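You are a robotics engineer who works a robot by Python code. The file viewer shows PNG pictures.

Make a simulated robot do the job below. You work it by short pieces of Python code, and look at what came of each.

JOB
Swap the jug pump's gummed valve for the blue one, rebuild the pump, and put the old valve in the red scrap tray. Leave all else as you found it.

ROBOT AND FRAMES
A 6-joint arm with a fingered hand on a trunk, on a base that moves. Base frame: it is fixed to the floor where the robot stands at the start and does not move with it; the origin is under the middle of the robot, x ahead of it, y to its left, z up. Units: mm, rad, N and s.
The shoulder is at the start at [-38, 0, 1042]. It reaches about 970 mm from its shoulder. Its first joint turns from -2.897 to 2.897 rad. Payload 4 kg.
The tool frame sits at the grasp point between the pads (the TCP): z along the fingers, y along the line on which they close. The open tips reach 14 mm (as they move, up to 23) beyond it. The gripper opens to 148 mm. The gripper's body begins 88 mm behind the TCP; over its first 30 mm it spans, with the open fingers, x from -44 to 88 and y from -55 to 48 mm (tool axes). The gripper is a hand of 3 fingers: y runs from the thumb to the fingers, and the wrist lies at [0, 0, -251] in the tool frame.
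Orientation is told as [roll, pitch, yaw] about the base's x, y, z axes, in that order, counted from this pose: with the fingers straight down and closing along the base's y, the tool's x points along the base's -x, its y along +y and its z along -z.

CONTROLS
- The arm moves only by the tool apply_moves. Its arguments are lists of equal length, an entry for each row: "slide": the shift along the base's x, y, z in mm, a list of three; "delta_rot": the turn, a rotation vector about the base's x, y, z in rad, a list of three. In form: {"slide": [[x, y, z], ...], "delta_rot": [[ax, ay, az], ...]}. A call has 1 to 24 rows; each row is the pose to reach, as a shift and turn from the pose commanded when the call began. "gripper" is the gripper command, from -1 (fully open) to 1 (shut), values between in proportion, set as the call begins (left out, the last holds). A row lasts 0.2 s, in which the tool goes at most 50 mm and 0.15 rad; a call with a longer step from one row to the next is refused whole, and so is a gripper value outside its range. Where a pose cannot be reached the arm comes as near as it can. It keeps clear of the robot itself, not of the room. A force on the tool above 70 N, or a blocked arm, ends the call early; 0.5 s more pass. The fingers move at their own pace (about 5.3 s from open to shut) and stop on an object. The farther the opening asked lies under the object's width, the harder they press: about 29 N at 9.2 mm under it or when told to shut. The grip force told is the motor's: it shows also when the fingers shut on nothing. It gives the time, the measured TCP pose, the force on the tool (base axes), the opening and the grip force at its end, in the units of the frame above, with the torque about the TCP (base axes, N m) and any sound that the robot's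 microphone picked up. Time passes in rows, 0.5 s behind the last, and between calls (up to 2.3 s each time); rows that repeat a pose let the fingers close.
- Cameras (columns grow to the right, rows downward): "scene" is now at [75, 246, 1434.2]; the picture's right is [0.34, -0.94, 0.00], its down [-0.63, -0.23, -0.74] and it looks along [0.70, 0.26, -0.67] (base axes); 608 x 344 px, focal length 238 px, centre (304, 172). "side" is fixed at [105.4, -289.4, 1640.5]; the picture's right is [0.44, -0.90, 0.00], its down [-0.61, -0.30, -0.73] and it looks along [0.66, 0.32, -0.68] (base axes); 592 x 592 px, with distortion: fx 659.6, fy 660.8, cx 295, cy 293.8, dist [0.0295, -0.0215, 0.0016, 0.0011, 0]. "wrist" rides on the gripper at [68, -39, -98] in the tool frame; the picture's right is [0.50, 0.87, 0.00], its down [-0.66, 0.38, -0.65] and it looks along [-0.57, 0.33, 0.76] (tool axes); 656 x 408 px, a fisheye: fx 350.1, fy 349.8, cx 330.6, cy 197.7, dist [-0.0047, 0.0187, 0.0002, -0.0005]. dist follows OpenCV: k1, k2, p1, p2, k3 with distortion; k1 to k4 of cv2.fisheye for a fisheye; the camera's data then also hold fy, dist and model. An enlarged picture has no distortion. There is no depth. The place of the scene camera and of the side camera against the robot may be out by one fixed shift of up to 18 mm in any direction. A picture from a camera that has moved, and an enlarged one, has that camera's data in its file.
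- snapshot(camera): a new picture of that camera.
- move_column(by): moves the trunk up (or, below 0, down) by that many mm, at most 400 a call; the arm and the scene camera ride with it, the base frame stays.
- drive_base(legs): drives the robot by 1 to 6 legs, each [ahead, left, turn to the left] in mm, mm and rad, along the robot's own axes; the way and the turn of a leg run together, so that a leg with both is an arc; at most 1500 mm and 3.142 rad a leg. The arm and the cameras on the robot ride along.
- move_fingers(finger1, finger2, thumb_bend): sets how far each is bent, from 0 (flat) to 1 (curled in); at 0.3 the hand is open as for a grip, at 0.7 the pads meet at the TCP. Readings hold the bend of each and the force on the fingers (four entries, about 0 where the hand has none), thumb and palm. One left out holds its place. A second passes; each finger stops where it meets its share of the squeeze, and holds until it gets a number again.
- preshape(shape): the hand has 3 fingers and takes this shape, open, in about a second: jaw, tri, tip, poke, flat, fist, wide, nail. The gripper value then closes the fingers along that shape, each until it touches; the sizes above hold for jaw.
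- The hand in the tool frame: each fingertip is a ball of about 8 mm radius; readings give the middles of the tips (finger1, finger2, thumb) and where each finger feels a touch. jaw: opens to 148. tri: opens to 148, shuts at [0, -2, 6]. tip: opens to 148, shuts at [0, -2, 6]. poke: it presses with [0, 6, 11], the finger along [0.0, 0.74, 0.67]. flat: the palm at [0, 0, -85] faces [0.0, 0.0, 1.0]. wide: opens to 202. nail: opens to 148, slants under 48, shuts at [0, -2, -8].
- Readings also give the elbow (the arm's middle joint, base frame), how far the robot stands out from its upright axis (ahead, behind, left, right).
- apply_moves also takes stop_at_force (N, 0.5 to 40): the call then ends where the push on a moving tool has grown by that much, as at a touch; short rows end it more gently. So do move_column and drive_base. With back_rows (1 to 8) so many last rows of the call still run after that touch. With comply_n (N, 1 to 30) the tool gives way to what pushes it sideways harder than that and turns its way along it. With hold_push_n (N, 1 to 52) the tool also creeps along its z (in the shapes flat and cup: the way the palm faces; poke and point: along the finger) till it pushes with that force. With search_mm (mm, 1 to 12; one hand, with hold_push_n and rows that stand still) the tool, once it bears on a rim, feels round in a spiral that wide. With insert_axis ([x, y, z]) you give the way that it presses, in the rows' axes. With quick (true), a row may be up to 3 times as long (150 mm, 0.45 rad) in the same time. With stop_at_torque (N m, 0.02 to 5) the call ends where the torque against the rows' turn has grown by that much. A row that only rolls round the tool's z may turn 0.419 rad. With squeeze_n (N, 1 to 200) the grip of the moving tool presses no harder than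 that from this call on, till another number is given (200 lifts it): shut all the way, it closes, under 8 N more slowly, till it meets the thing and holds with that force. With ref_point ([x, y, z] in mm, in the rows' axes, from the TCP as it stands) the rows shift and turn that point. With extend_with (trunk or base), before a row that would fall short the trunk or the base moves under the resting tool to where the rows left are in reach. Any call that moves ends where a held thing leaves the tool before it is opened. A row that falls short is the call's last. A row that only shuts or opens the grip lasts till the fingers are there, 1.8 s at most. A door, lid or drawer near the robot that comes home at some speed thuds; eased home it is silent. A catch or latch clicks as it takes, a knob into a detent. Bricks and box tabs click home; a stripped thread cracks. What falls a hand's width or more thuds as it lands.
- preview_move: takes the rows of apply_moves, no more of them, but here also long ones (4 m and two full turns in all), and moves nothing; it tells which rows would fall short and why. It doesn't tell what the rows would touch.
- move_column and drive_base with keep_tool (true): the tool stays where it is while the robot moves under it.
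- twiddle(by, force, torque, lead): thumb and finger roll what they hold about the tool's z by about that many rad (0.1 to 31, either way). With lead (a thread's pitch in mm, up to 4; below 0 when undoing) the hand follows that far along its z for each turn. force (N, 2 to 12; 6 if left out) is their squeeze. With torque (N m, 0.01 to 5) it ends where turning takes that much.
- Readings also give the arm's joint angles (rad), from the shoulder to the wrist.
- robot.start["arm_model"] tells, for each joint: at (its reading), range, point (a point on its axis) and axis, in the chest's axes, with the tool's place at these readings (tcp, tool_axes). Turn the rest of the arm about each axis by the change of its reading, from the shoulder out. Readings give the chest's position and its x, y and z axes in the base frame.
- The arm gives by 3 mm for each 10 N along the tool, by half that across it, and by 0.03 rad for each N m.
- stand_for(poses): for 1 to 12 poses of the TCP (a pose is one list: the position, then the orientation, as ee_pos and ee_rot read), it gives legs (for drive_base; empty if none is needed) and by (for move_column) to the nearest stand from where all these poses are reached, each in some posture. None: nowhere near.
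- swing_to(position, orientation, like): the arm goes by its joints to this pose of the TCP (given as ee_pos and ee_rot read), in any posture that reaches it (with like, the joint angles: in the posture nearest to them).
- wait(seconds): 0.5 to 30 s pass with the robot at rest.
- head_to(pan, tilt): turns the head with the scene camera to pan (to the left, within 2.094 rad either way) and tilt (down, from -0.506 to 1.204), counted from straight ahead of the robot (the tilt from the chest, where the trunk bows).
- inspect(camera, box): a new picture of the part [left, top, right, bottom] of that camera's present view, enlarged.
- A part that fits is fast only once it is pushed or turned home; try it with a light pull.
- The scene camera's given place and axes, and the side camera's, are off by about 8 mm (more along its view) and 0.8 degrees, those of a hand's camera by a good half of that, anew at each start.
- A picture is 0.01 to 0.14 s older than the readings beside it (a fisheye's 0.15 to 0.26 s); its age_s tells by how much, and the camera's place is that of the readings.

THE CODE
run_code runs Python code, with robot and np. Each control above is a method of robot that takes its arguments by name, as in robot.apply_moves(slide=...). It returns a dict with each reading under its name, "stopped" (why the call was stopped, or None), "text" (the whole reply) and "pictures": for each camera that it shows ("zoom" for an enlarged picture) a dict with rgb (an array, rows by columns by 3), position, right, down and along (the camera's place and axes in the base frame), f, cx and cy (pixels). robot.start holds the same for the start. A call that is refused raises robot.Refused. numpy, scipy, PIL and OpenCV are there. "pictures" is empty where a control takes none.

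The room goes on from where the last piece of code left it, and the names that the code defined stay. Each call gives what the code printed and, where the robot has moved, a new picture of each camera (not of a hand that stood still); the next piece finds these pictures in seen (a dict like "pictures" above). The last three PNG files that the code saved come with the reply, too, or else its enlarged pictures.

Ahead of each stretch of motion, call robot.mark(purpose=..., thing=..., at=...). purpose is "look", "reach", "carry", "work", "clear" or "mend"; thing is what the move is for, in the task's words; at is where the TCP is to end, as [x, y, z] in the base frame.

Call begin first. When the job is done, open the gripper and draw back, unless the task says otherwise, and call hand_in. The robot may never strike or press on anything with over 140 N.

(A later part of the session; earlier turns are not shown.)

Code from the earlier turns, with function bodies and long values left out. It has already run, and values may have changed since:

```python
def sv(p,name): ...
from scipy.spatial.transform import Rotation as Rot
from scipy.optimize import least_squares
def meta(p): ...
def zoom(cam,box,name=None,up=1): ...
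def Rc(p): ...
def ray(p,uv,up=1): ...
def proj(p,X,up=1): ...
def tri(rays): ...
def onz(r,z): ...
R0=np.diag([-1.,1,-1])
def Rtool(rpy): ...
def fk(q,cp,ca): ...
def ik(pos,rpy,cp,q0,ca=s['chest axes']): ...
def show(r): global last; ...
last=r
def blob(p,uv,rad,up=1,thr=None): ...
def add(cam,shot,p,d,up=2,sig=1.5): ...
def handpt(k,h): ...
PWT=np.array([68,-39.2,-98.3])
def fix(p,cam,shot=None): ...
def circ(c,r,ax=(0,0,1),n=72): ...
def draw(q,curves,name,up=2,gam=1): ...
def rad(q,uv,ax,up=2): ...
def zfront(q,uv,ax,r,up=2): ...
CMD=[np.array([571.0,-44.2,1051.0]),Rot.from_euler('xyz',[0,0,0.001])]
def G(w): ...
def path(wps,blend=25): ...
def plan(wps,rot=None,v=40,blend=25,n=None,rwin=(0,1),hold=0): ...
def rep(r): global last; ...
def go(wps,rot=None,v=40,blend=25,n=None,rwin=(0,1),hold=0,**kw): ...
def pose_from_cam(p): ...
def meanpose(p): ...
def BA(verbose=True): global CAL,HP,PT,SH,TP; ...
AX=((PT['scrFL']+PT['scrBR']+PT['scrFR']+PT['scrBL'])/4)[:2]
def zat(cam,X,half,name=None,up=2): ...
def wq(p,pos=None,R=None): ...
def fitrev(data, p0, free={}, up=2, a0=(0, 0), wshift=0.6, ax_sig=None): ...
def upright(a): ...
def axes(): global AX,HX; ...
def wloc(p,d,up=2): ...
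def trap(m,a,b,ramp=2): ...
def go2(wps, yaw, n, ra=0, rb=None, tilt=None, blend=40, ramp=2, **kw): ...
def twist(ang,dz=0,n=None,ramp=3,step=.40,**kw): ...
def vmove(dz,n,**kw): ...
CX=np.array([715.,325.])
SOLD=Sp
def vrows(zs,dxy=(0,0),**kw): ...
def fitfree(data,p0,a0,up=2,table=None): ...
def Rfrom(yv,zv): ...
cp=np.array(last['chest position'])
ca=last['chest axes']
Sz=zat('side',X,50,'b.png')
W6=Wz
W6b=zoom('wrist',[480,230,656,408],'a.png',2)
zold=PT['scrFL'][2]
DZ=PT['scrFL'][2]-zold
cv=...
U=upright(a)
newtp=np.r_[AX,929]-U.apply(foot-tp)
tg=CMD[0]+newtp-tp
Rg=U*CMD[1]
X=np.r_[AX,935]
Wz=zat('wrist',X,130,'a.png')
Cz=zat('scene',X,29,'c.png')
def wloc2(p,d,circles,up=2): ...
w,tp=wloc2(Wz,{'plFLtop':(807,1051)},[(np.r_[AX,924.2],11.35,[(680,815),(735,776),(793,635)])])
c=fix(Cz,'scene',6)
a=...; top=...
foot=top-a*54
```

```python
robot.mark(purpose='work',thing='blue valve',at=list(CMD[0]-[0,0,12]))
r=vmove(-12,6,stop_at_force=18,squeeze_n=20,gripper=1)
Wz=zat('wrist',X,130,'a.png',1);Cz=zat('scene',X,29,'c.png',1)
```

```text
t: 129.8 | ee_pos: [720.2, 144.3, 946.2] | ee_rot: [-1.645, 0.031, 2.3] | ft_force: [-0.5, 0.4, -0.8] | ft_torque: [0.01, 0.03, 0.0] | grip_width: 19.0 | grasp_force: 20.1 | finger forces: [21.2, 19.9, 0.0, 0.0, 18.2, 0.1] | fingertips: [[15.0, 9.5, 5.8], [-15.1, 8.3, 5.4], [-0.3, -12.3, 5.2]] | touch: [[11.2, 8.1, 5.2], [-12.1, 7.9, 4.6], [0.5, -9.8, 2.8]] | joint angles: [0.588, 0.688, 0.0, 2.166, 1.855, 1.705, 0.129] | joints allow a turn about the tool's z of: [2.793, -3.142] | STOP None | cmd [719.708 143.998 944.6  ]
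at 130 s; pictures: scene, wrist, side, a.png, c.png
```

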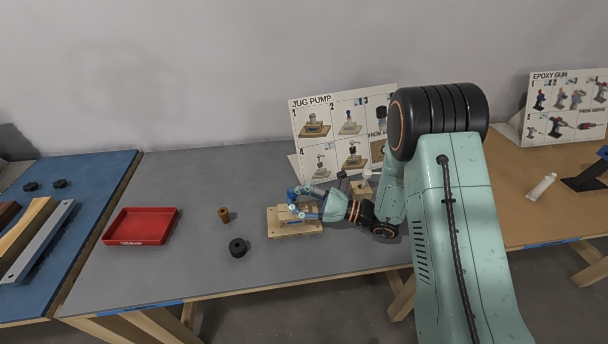

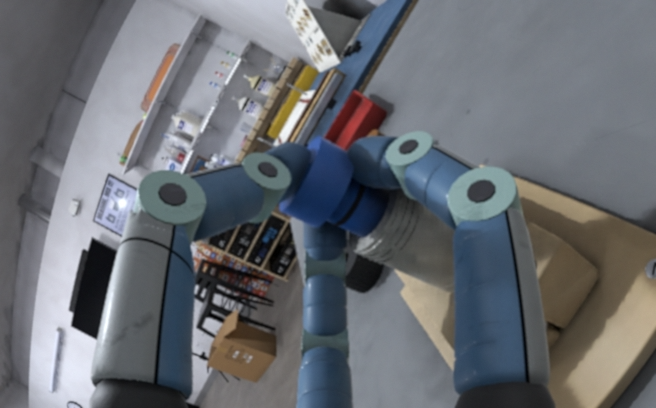

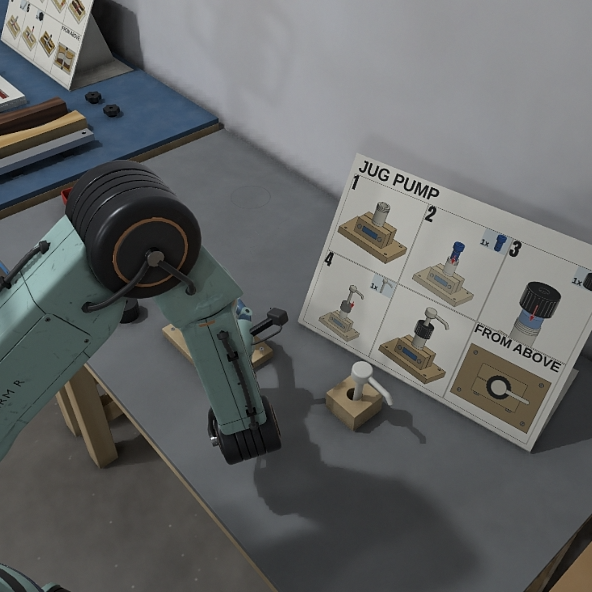

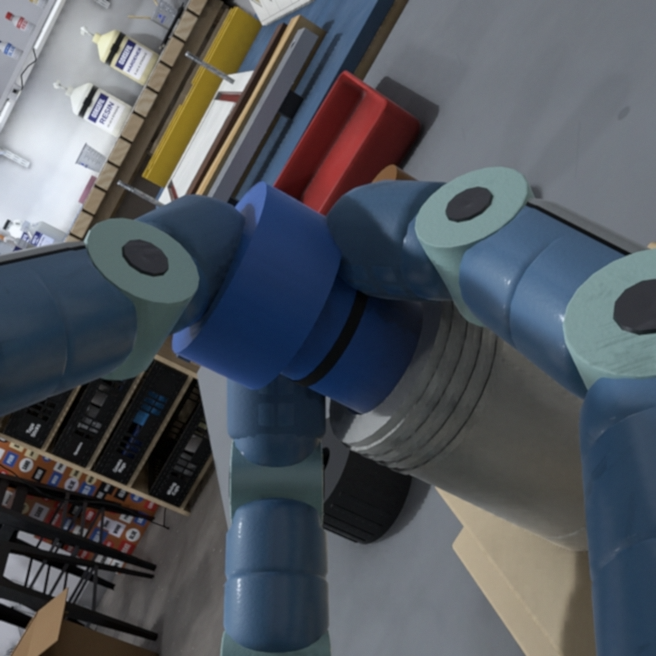

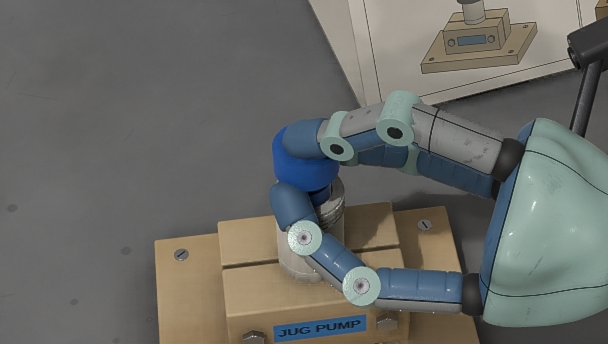

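```python
robot.mark(purpose='clear',thing='blue valve',at=list(CMD[0]))
r=go([CMD[0]],n=1,gripper=G(58))
Wz=zat('wrist',X,130,'a.png',2);Cz=zat('scene',X,29,'c.png',1)
```

```text
t: 131.2 | ee_pos: [720.3, 144.3, 946.4] | ee_rot: [-1.643, 0.031, 2.3] | ft_force: [0.4, 0.1, 0.1] | mean force: [-0.08, -0.11, -0.09] | ft_torque: [0.0, 0.0, -0.02] | grip_width: 60.2 | grasp_force: 0.0 | finger forces: [0.0, 0.0, 0.0, 0.0, 0.1, 0.1] | fingertips: [[31.1, 18.6, 5.4], [-31.7, 18.3, 6.1], [-0.1, -37.4, 5.8]] | joint angles: [0.588, 0.686, 0.0, 2.166, 1.855, 1.705, 0.129] | joints allow a turn about the tool's z of: [2.793, -3.142] | STOP None | cmd [719.708 143.998 944.6  ]
at 131 s; pictures: scene, wrist, side, a.png, c.png
```

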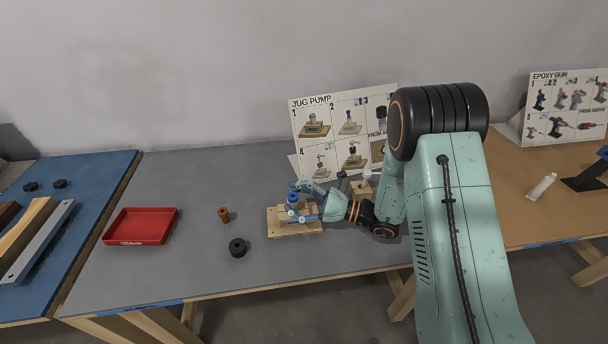

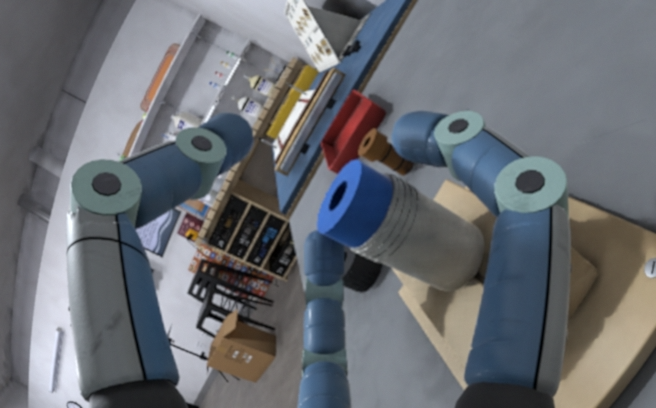

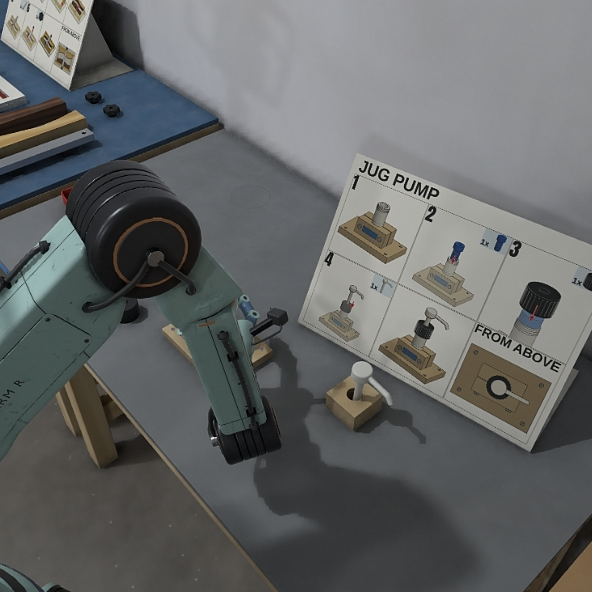

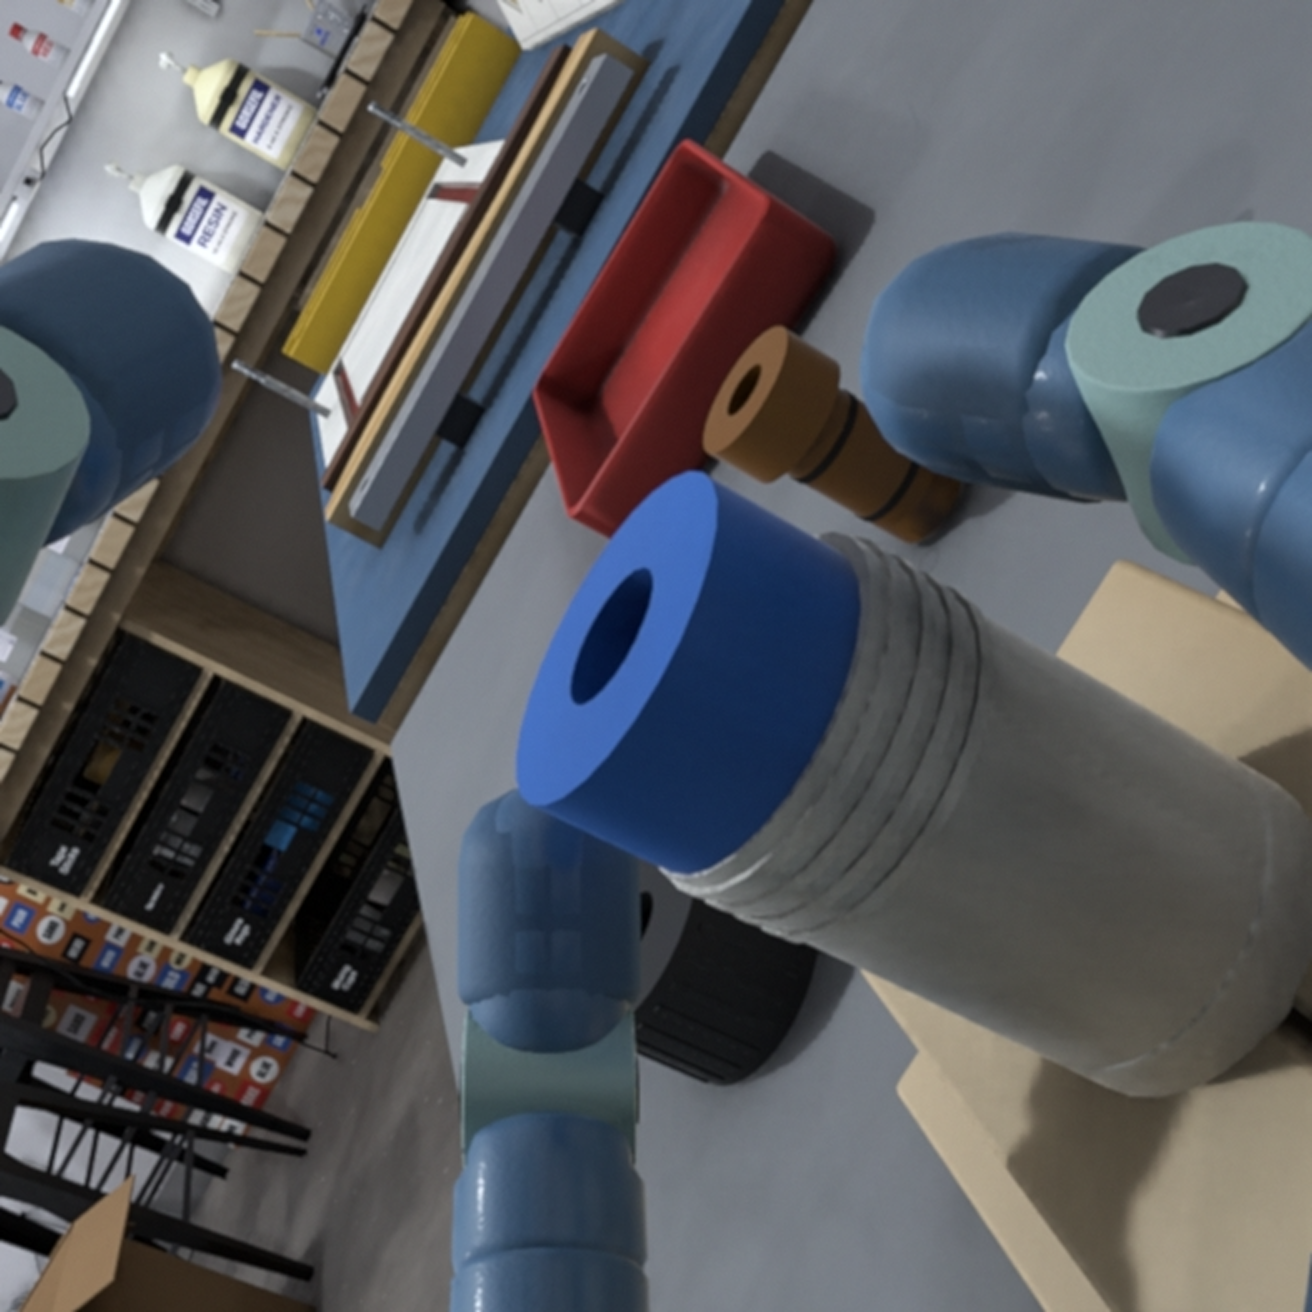

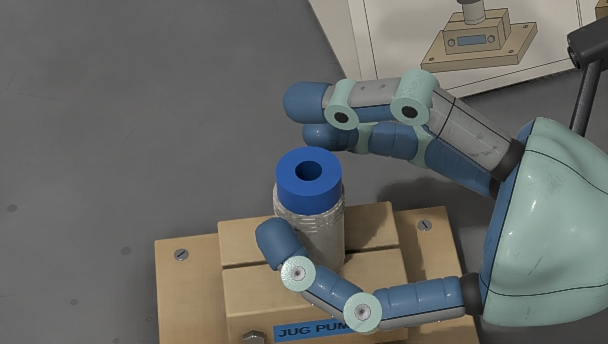

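```python
o,d=ray(fix(Cz,'scene',6),(308.5,171),1); t=((AX-o[:2])@d[:2])/(d[:2]@d[:2]); print('blue top',o+t*d)
o,d=ray(fix(SOLD,'side'),(585,514),2); t=((AX-o[:2])@d[:2])/(d[:2]@d[:2]); print('old top',o+t*d)
wps=[[*CMD[0][:2],1000],[721.3,146,985]]
S,D,R1=plan(wps,[0,0,-1.9],n=24,rwin=(0.12,1),blend=10)
def go3(wps,rot,n,ra=0,rb=None,ramp=2,pn=None,blend=30,dry=False,**kw):
    out,sl=path([CMD[0]]+list(wps),blend); u=trap(n,0,pn or n,min(2.5,n/2))
    S=np.array([np.interp(u*sl[-1],sl,out[:,i]) for i in range(3)]).T-CMD[0]
    R1=rot if isinstance(rot,Rot) else Rot.from_euler('xyz',rot); D=trap(n,ra,rb or n,ramp)[:,None]*(R1*CMD[1].inv()).as_rotvec()
    if dry:
        q=np.array(last['joint angles']); print('step',np.linalg.norm(np.diff(D,axis=0),axis=1).max(),np.linalg.norm(np.diff(S,axis=0),axis=1).max())
        for s_,d_ in list(zip(S,D))[::2]:
            Rr=Rot.from_rotvec(d_)*CMD[1]; q,e=ik(CMD[0]+s_,Rr.as_euler('xyz'),cp,q,ca); M=Rr.as_matrix()@R0
            print(q,CMD[0]+s_,'cam',CMD[0]+s_+M@PWT)
        print(robot.preview_move(slide=S[1:].tolist(),delta_rot=D[1:].tolist())['text']); return
    r=robot.apply_moves(slide=S[1:].tolist(),delta_rot=D[1:].tolist(),**kw)
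    if r['stopped']: CMD[0]=np.array(r['ee_pos'],float); CMD[1]=Rot.from_euler('xyz',r['ee_rot'])
    else: CMD[0]=CMD[0]+S[-1]; CMD[1]=R1
    return rep(r)
go3([[721.3,146,995]],[0,0,-1.9],22,ra=3,pn=6,dry=True)
```

```text
blue top [720.7   145.252 937.573]
old top [720.997 145.925 938.521]
step 0.14223828270301767 14.018017094836056
[0.589 0.686 0.    2.161 1.852 1.704 0.134] [719.708 143.998 944.6  ] cam [689.429  26.714 978.529]
[0.591 0.655 0.    2.171 1.853 1.698 0.155] [720.062 144.443 955.8  ] cam [689.783  27.159 989.729]
[ 0.599  0.574 -0.     2.175  1.827  1.671  0.206] [720.946 145.555 983.8  ] cam [ 693.073   28.599 1020.783]
[0.62  0.518 0.    2.062 1.632 1.594 0.208] [721.3 146.  995. ] cam [ 709.412   35.113 1053.192]
[ 0.615  0.487 -0.     1.929  1.423  1.529  0.198] [721.3 146.  995. ] cam [ 724.954   49.702 1075.851]
[0.585 0.455 0.    1.807 1.221 1.475 0.19 ] [721.3 146.  995. ] cam [ 736.398   71.311 1095.085]
[ 0.535  0.421 -0.     1.703  1.02   1.426  0.182] [721.3 146.  995. ] cam [ 742.823   98.201 1109.348]
[ 0.467  0.384 -0.     1.626  0.817  1.373  0.171] [721.3 146.  995. ] cam [ 743.714  128.213 1117.494]
[ 0.383  0.343 -0.     1.58   0.608  1.311  0.162] [721.3 146.  995. ] cam [ 738.998  158.933 1118.867]
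[ 0.284  0.298 -0.     1.572  0.388  1.235  0.161] [721.3 146.  995. ] cam [ 729.056  187.892 1113.357]
[0.175 0.253 0.    1.6   0.151 1.147 0.182] [721.3 146.  995. ] cam [ 714.685  212.762 1101.408]
[0.118 0.231 0.    1.628 0.024 1.101 0.203] [721.3 146.  995. ] cam [ 706.189  223.021 1093.3  ]
every row is in reach
fingertips at the last pose, as now bent (base frame): [[749.0, 170.0, 991.0], [727.0, 110.0, 990.0], [685.0, 159.0, 990.0]]
at 131 s; pictures: scene, wrist, side
```

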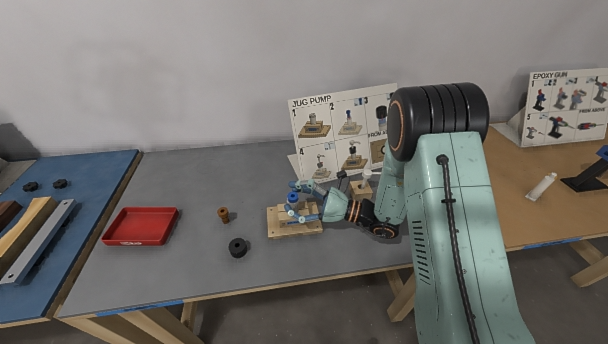

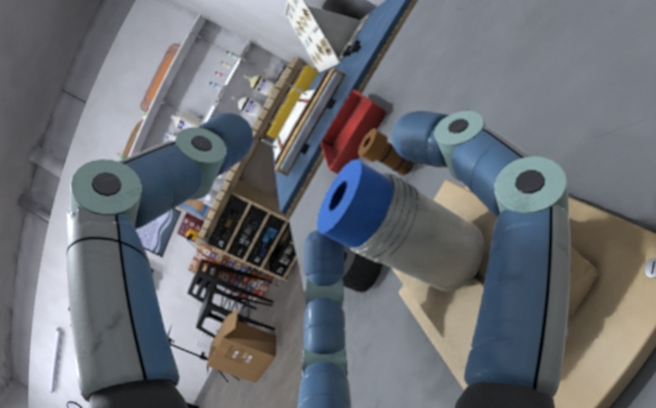

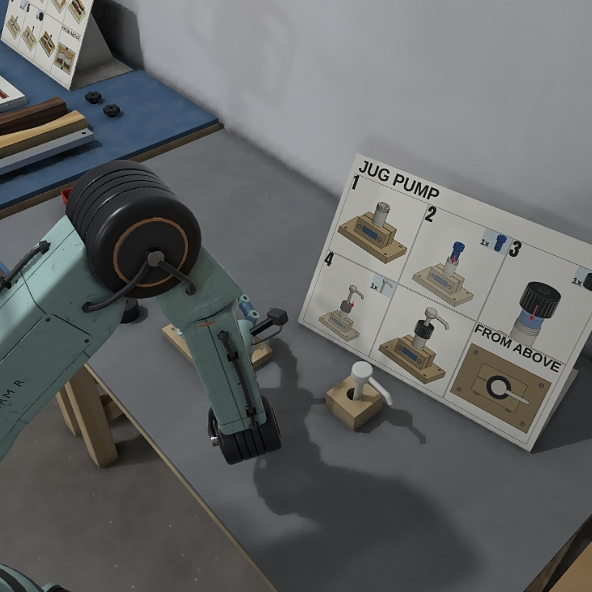

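```python
robot.mark(purpose='reach',thing='blue valve',at=[*AX,937])
r=go3([[721.3,146,995]],[0,0,-1.9],22,ra=3,pn=6)
assert not r['stopped']
r=go3([[721.3,146,937.3]],[0,0,-1.45],6)
Wz=zat('wrist',np.r_[AX,925],110,'a.png',1);Sz=zoom('side',[162,250,262,350],'b.png',2)
```

```text
t: 136.1 | ee_pos: [721.9, 146.2, 997.0] | ee_rot: [-0.004, 0.001, -1.899] | ft_force: [-0.1, 0.5, 0.1] | ft_torque: [0.04, -0.01, -0.03] | grip_width: 60.2 | grasp_force: 0.2 | finger forces: [0.0, 0.0, 0.0, 0.0, 0.0, 0.1] | fingertips: [[31.7, 18.0, 4.6], [-32.5, 18.5, 5.7], [-0.1, -37.4, 5.8]] | joint angles: [0.119, 0.232, 0.0, 1.627, 0.024, 1.105, 0.199] | joints allow a turn about the tool's z of: [2.793, -3.142] | STOP None | cmd [721.3 146.  995. ]
t: 137.5 | ee_pos: [720.7, 146.9, 937.7] | ee_rot: [-0.003, -0.001, -1.453] | ft_force: [-0.2, -0.2, -0.3] | ft_torque: [-0.01, -0.02, 0.01] | grip_width: 60.2 | grasp_force: 0.0 | finger forces: [0.1, 0.0, 0.0, 0.0, 0.0, 0.1] | fingertips: [[31.7, 18.0, 4.6], [-32.5, 18.5, 5.7], [-0.1, -37.4, 5.8]] | joint angles: [0.112, 0.293, 0.0, 1.71, 0.021, 0.958, -0.239] | joints allow a turn about the tool's z of: [3.142, -2.618] | STOP None | cmd [721.3 146.  937.3]
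at 138 s; pictures: scene, wrist, side, a.png, b.png
```

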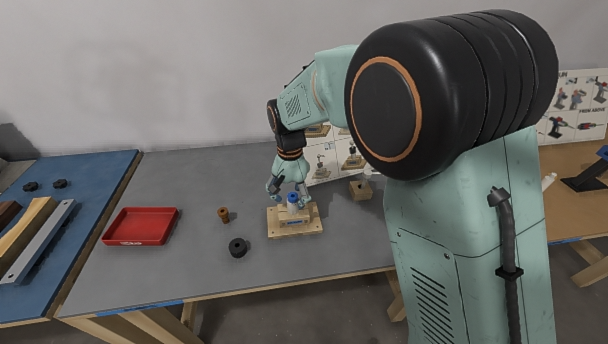

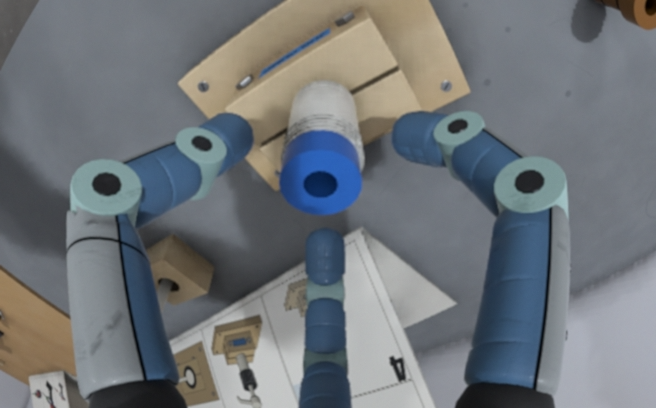

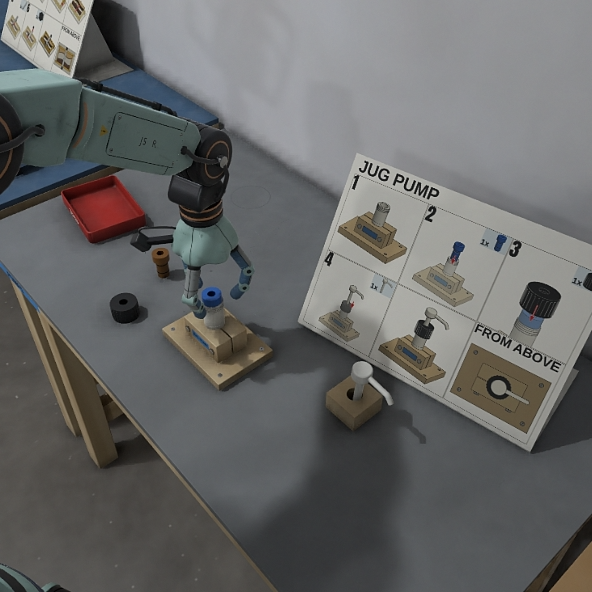

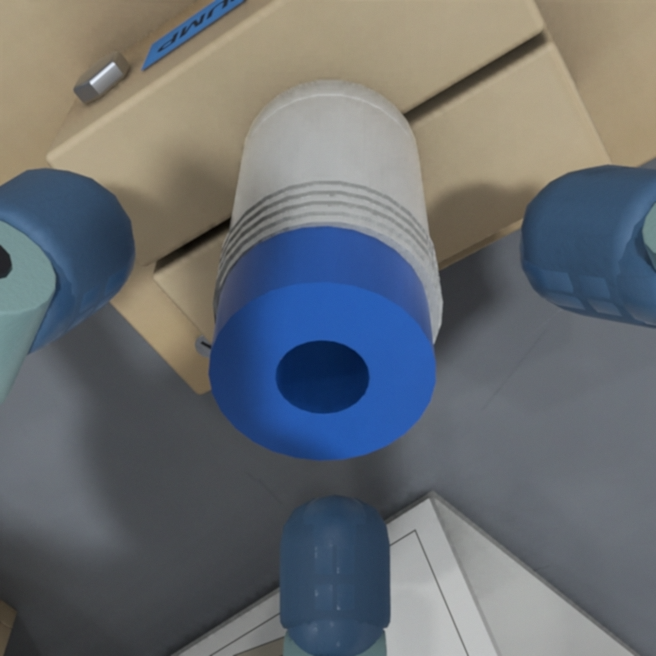

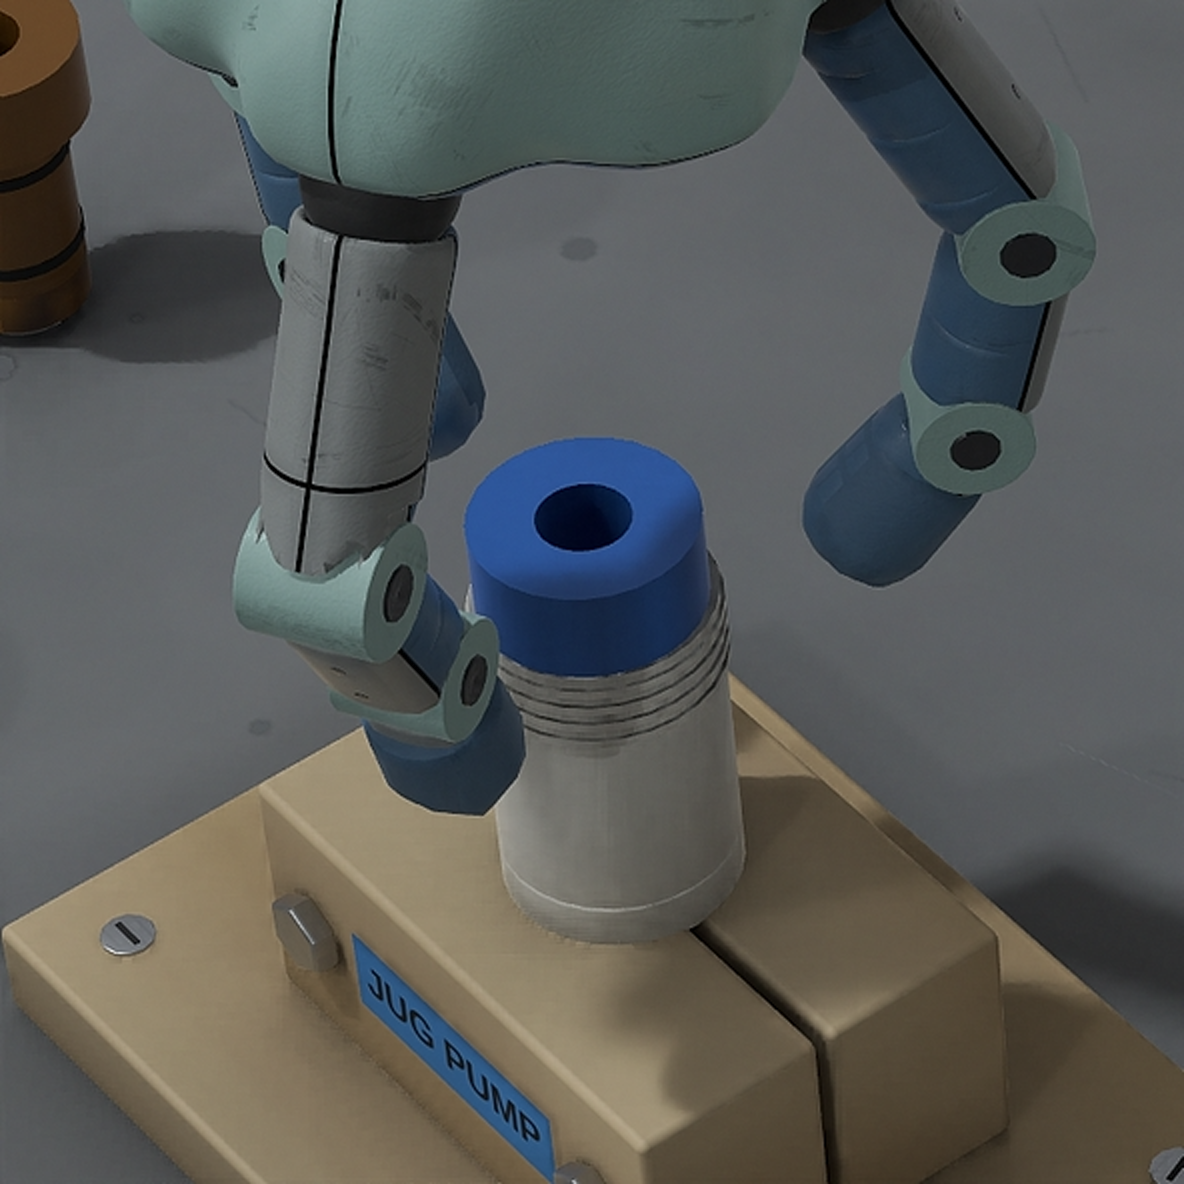

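```python
robot.mark(purpose='work',thing='blue valve',at=[*AX,936])
r=go([CMD[0]+[-.3,-.9,0]],n=1,hold=5,gripper=1,squeeze_n=24)
assert 23<r['grip_width']<31
Sz=zoom('side',[162,250,262,350],'a.png',1)
r=vmove(-8,4,stop_at_force=15)
Sz=zoom('side',[162,250,262,350],'b.png',2)
```

```text
t: 140.7 | ee_pos: [719.0, 145.6, 939.2] | ee_rot: [-0.002, -0.002, -1.455] | ft_force: [-2.2, -1.1, -0.7] | mean force: [-2.73, -0.34, -0.04] | ft_torque: [0.03, -0.02, 0.0] | grip_width: 29.1 | grasp_force: 23.9 | finger forces: [20.7, 18.8, 0.0, 0.1, 21.1, 0.1] | fingertips: [[19.1, 9.5, 4.1], [-17.9, 8.9, 3.4], [0.3, -18.7, 4.2]] | touch: [[13.3, 8.8, 4.3], [-12.9, 8.8, 4.5], [1.8, -12.6, 4.8]] | joint angles: [0.115, 0.293, 0.0, 1.71, 0.023, 0.958, -0.241] | joints allow a turn about the tool's z of: [3.142, -2.618] | STOP None | cmd [721.  145.1 937.3]
t: 141.7 | ee_pos: [719.4, 145.0, 935.4] | ee_rot: [0.003, -0.002, -1.456] | ft_force: [-1.4, -0.5, 12.6] | ft_torque: [0.04, -0.03, 0.0] | grip_width: 30.1 | grasp_force: 23.9 | finger forces: [23.9, 21.8, 0.0, 0.0, 22.0, 0.1] | fingertips: [[19.1, 9.5, 4.1], [-17.8, 8.7, 2.6], [0.3, -18.7, 4.2]] | touch: [[14.5, 7.8, 3.9], [-13.7, 7.7, 2.6], [1.1, -14.3, 5.4]] | joint angles: [0.117, 0.295, 0.0, 1.716, 0.024, 0.946, -0.243] | joints allow a turn about the tool's z of: [3.142, -2.618] | STOP None | cmd [721.  145.1 929.3]
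at 142 s; pictures: scene, wrist, side, a.png, b.png
```

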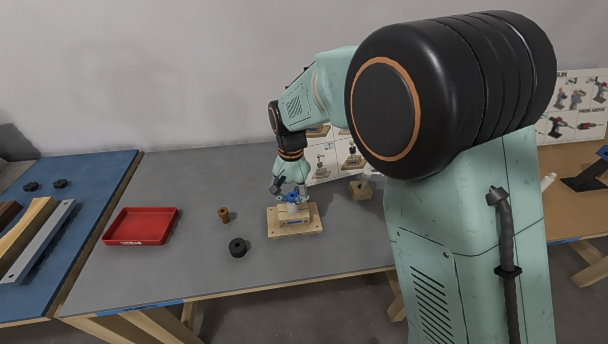

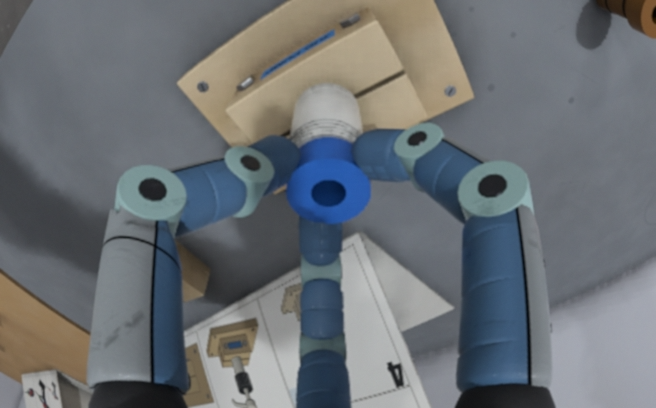

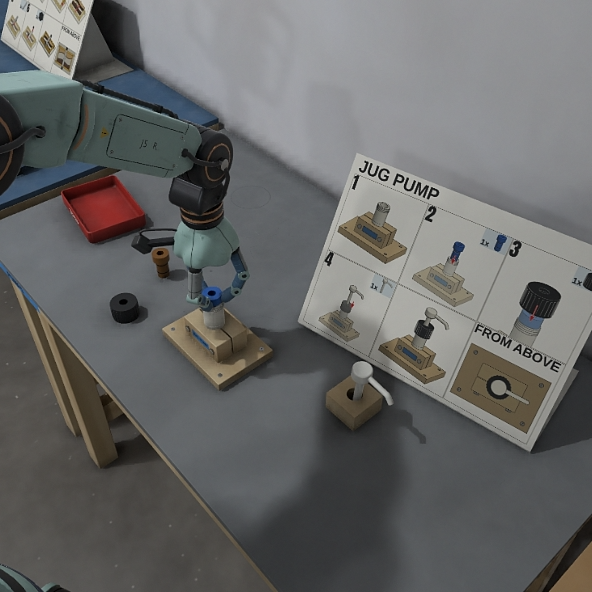

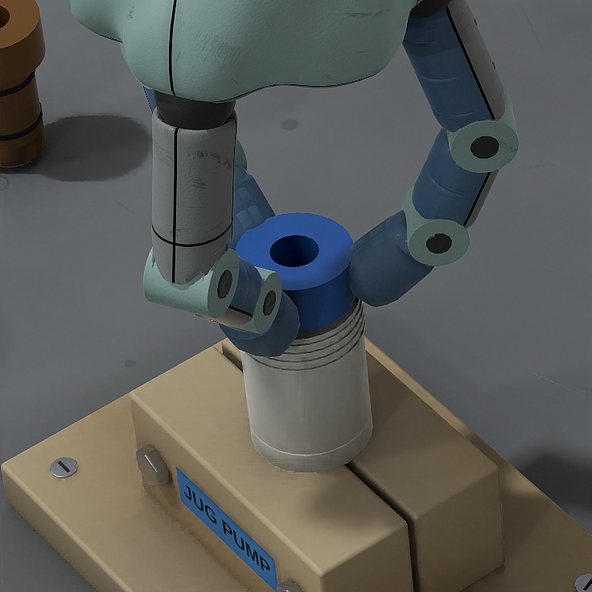

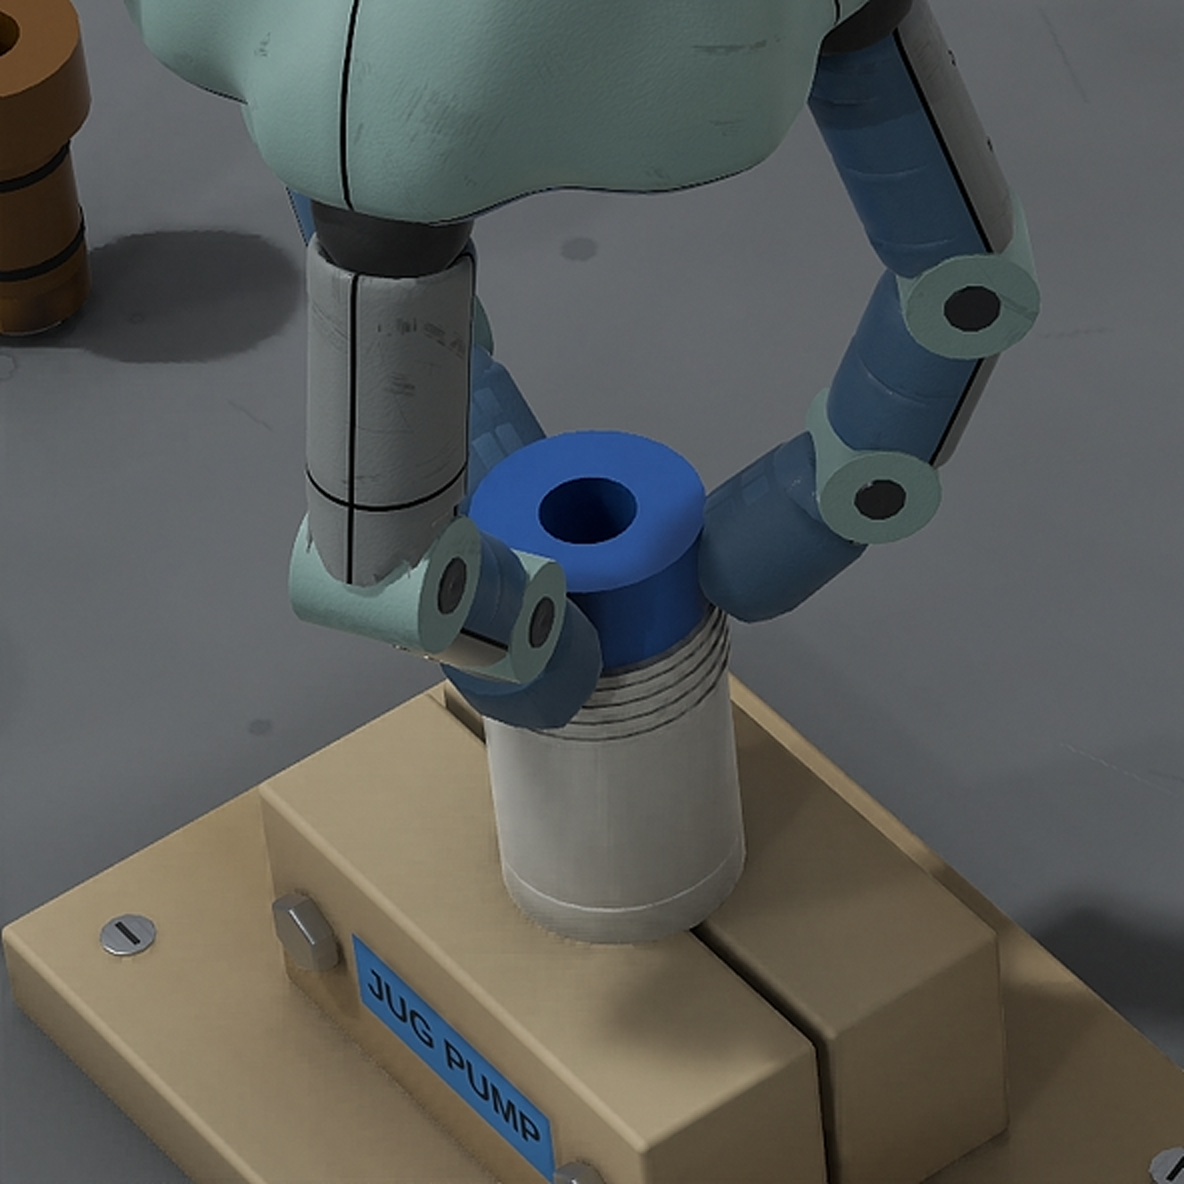

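```python
Sc=zat('side',[*CX,845],50,'c.png',1)
robot.mark(purpose='clear',thing='blue valve',at=[*AX,985])
r=go([CMD[0]+[0,0,8]],n=2,hold=3,gripper=G(66))
assert r['grip_width']>50
robot.mark(purpose='reach',thing='pump collar',at=[*CX,839])
r=go3([[*CMD[0][:2],990],[*CX,980],[*CX,870]],[0,0,0.9],18,ra=0,blend=40)
Wz=zat('wrist',[*CX,840],110,'a.png',2);Sz=zoom('side',[162,250,262,350],'b.png',2)
```

```text
t: 142.9 | ee_pos: [720.7, 146.9, 939.0] | ee_rot: [0.0, -0.004, -1.446] | ft_force: [-0.6, -0.1, 0.6] | mean force: [-0.16, -0.04, -0.24] | ft_torque: [-0.02, -0.01, -0.03] | grip_width: 66.7 | grasp_force: 0.0 | finger forces: [0.0, 0.0, 0.0, 0.0, 0.0, 0.0] | fingertips: [[36.3, 20.7, 5.4], [-35.5, 18.9, 4.6], [0.7, -41.2, 5.8]] | joint angles: [0.115, 0.291, 0.0, 1.712, 0.024, 0.955, -0.25] | joints allow a turn about the tool's z of: [3.142, -2.618] | STOP None | cmd [721.  145.1 937.3]
t: 146.7 | ee_pos: [714.6, 324.7, 870.3] | ee_rot: [0.003, 0.0, 0.9] | ft_force: [0.0, -0.2, 0.5] | ft_torque: [0.01, 0.03, -0.01] | grip_width: 65.9 | grasp_force: 0.1 | finger forces: [0.1, 0.1, 0.0, 0.0, 0.0, 0.0] | fingertips: [[35.0, 21.0, 6.1], [-35.7, 20.6, 6.5], [0.7, -41.2, 5.8]] | joint angles: [-0.253, 0.412, 0.0, 1.74, -0.058, 0.815, -2.182] | joints allow a turn about the tool's z of: [5.061, -0.698] | STOP None | cmd [715. 325. 870.]
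at 147 s; pictures: scene, wrist, side, c.png, a.png, b.png
```

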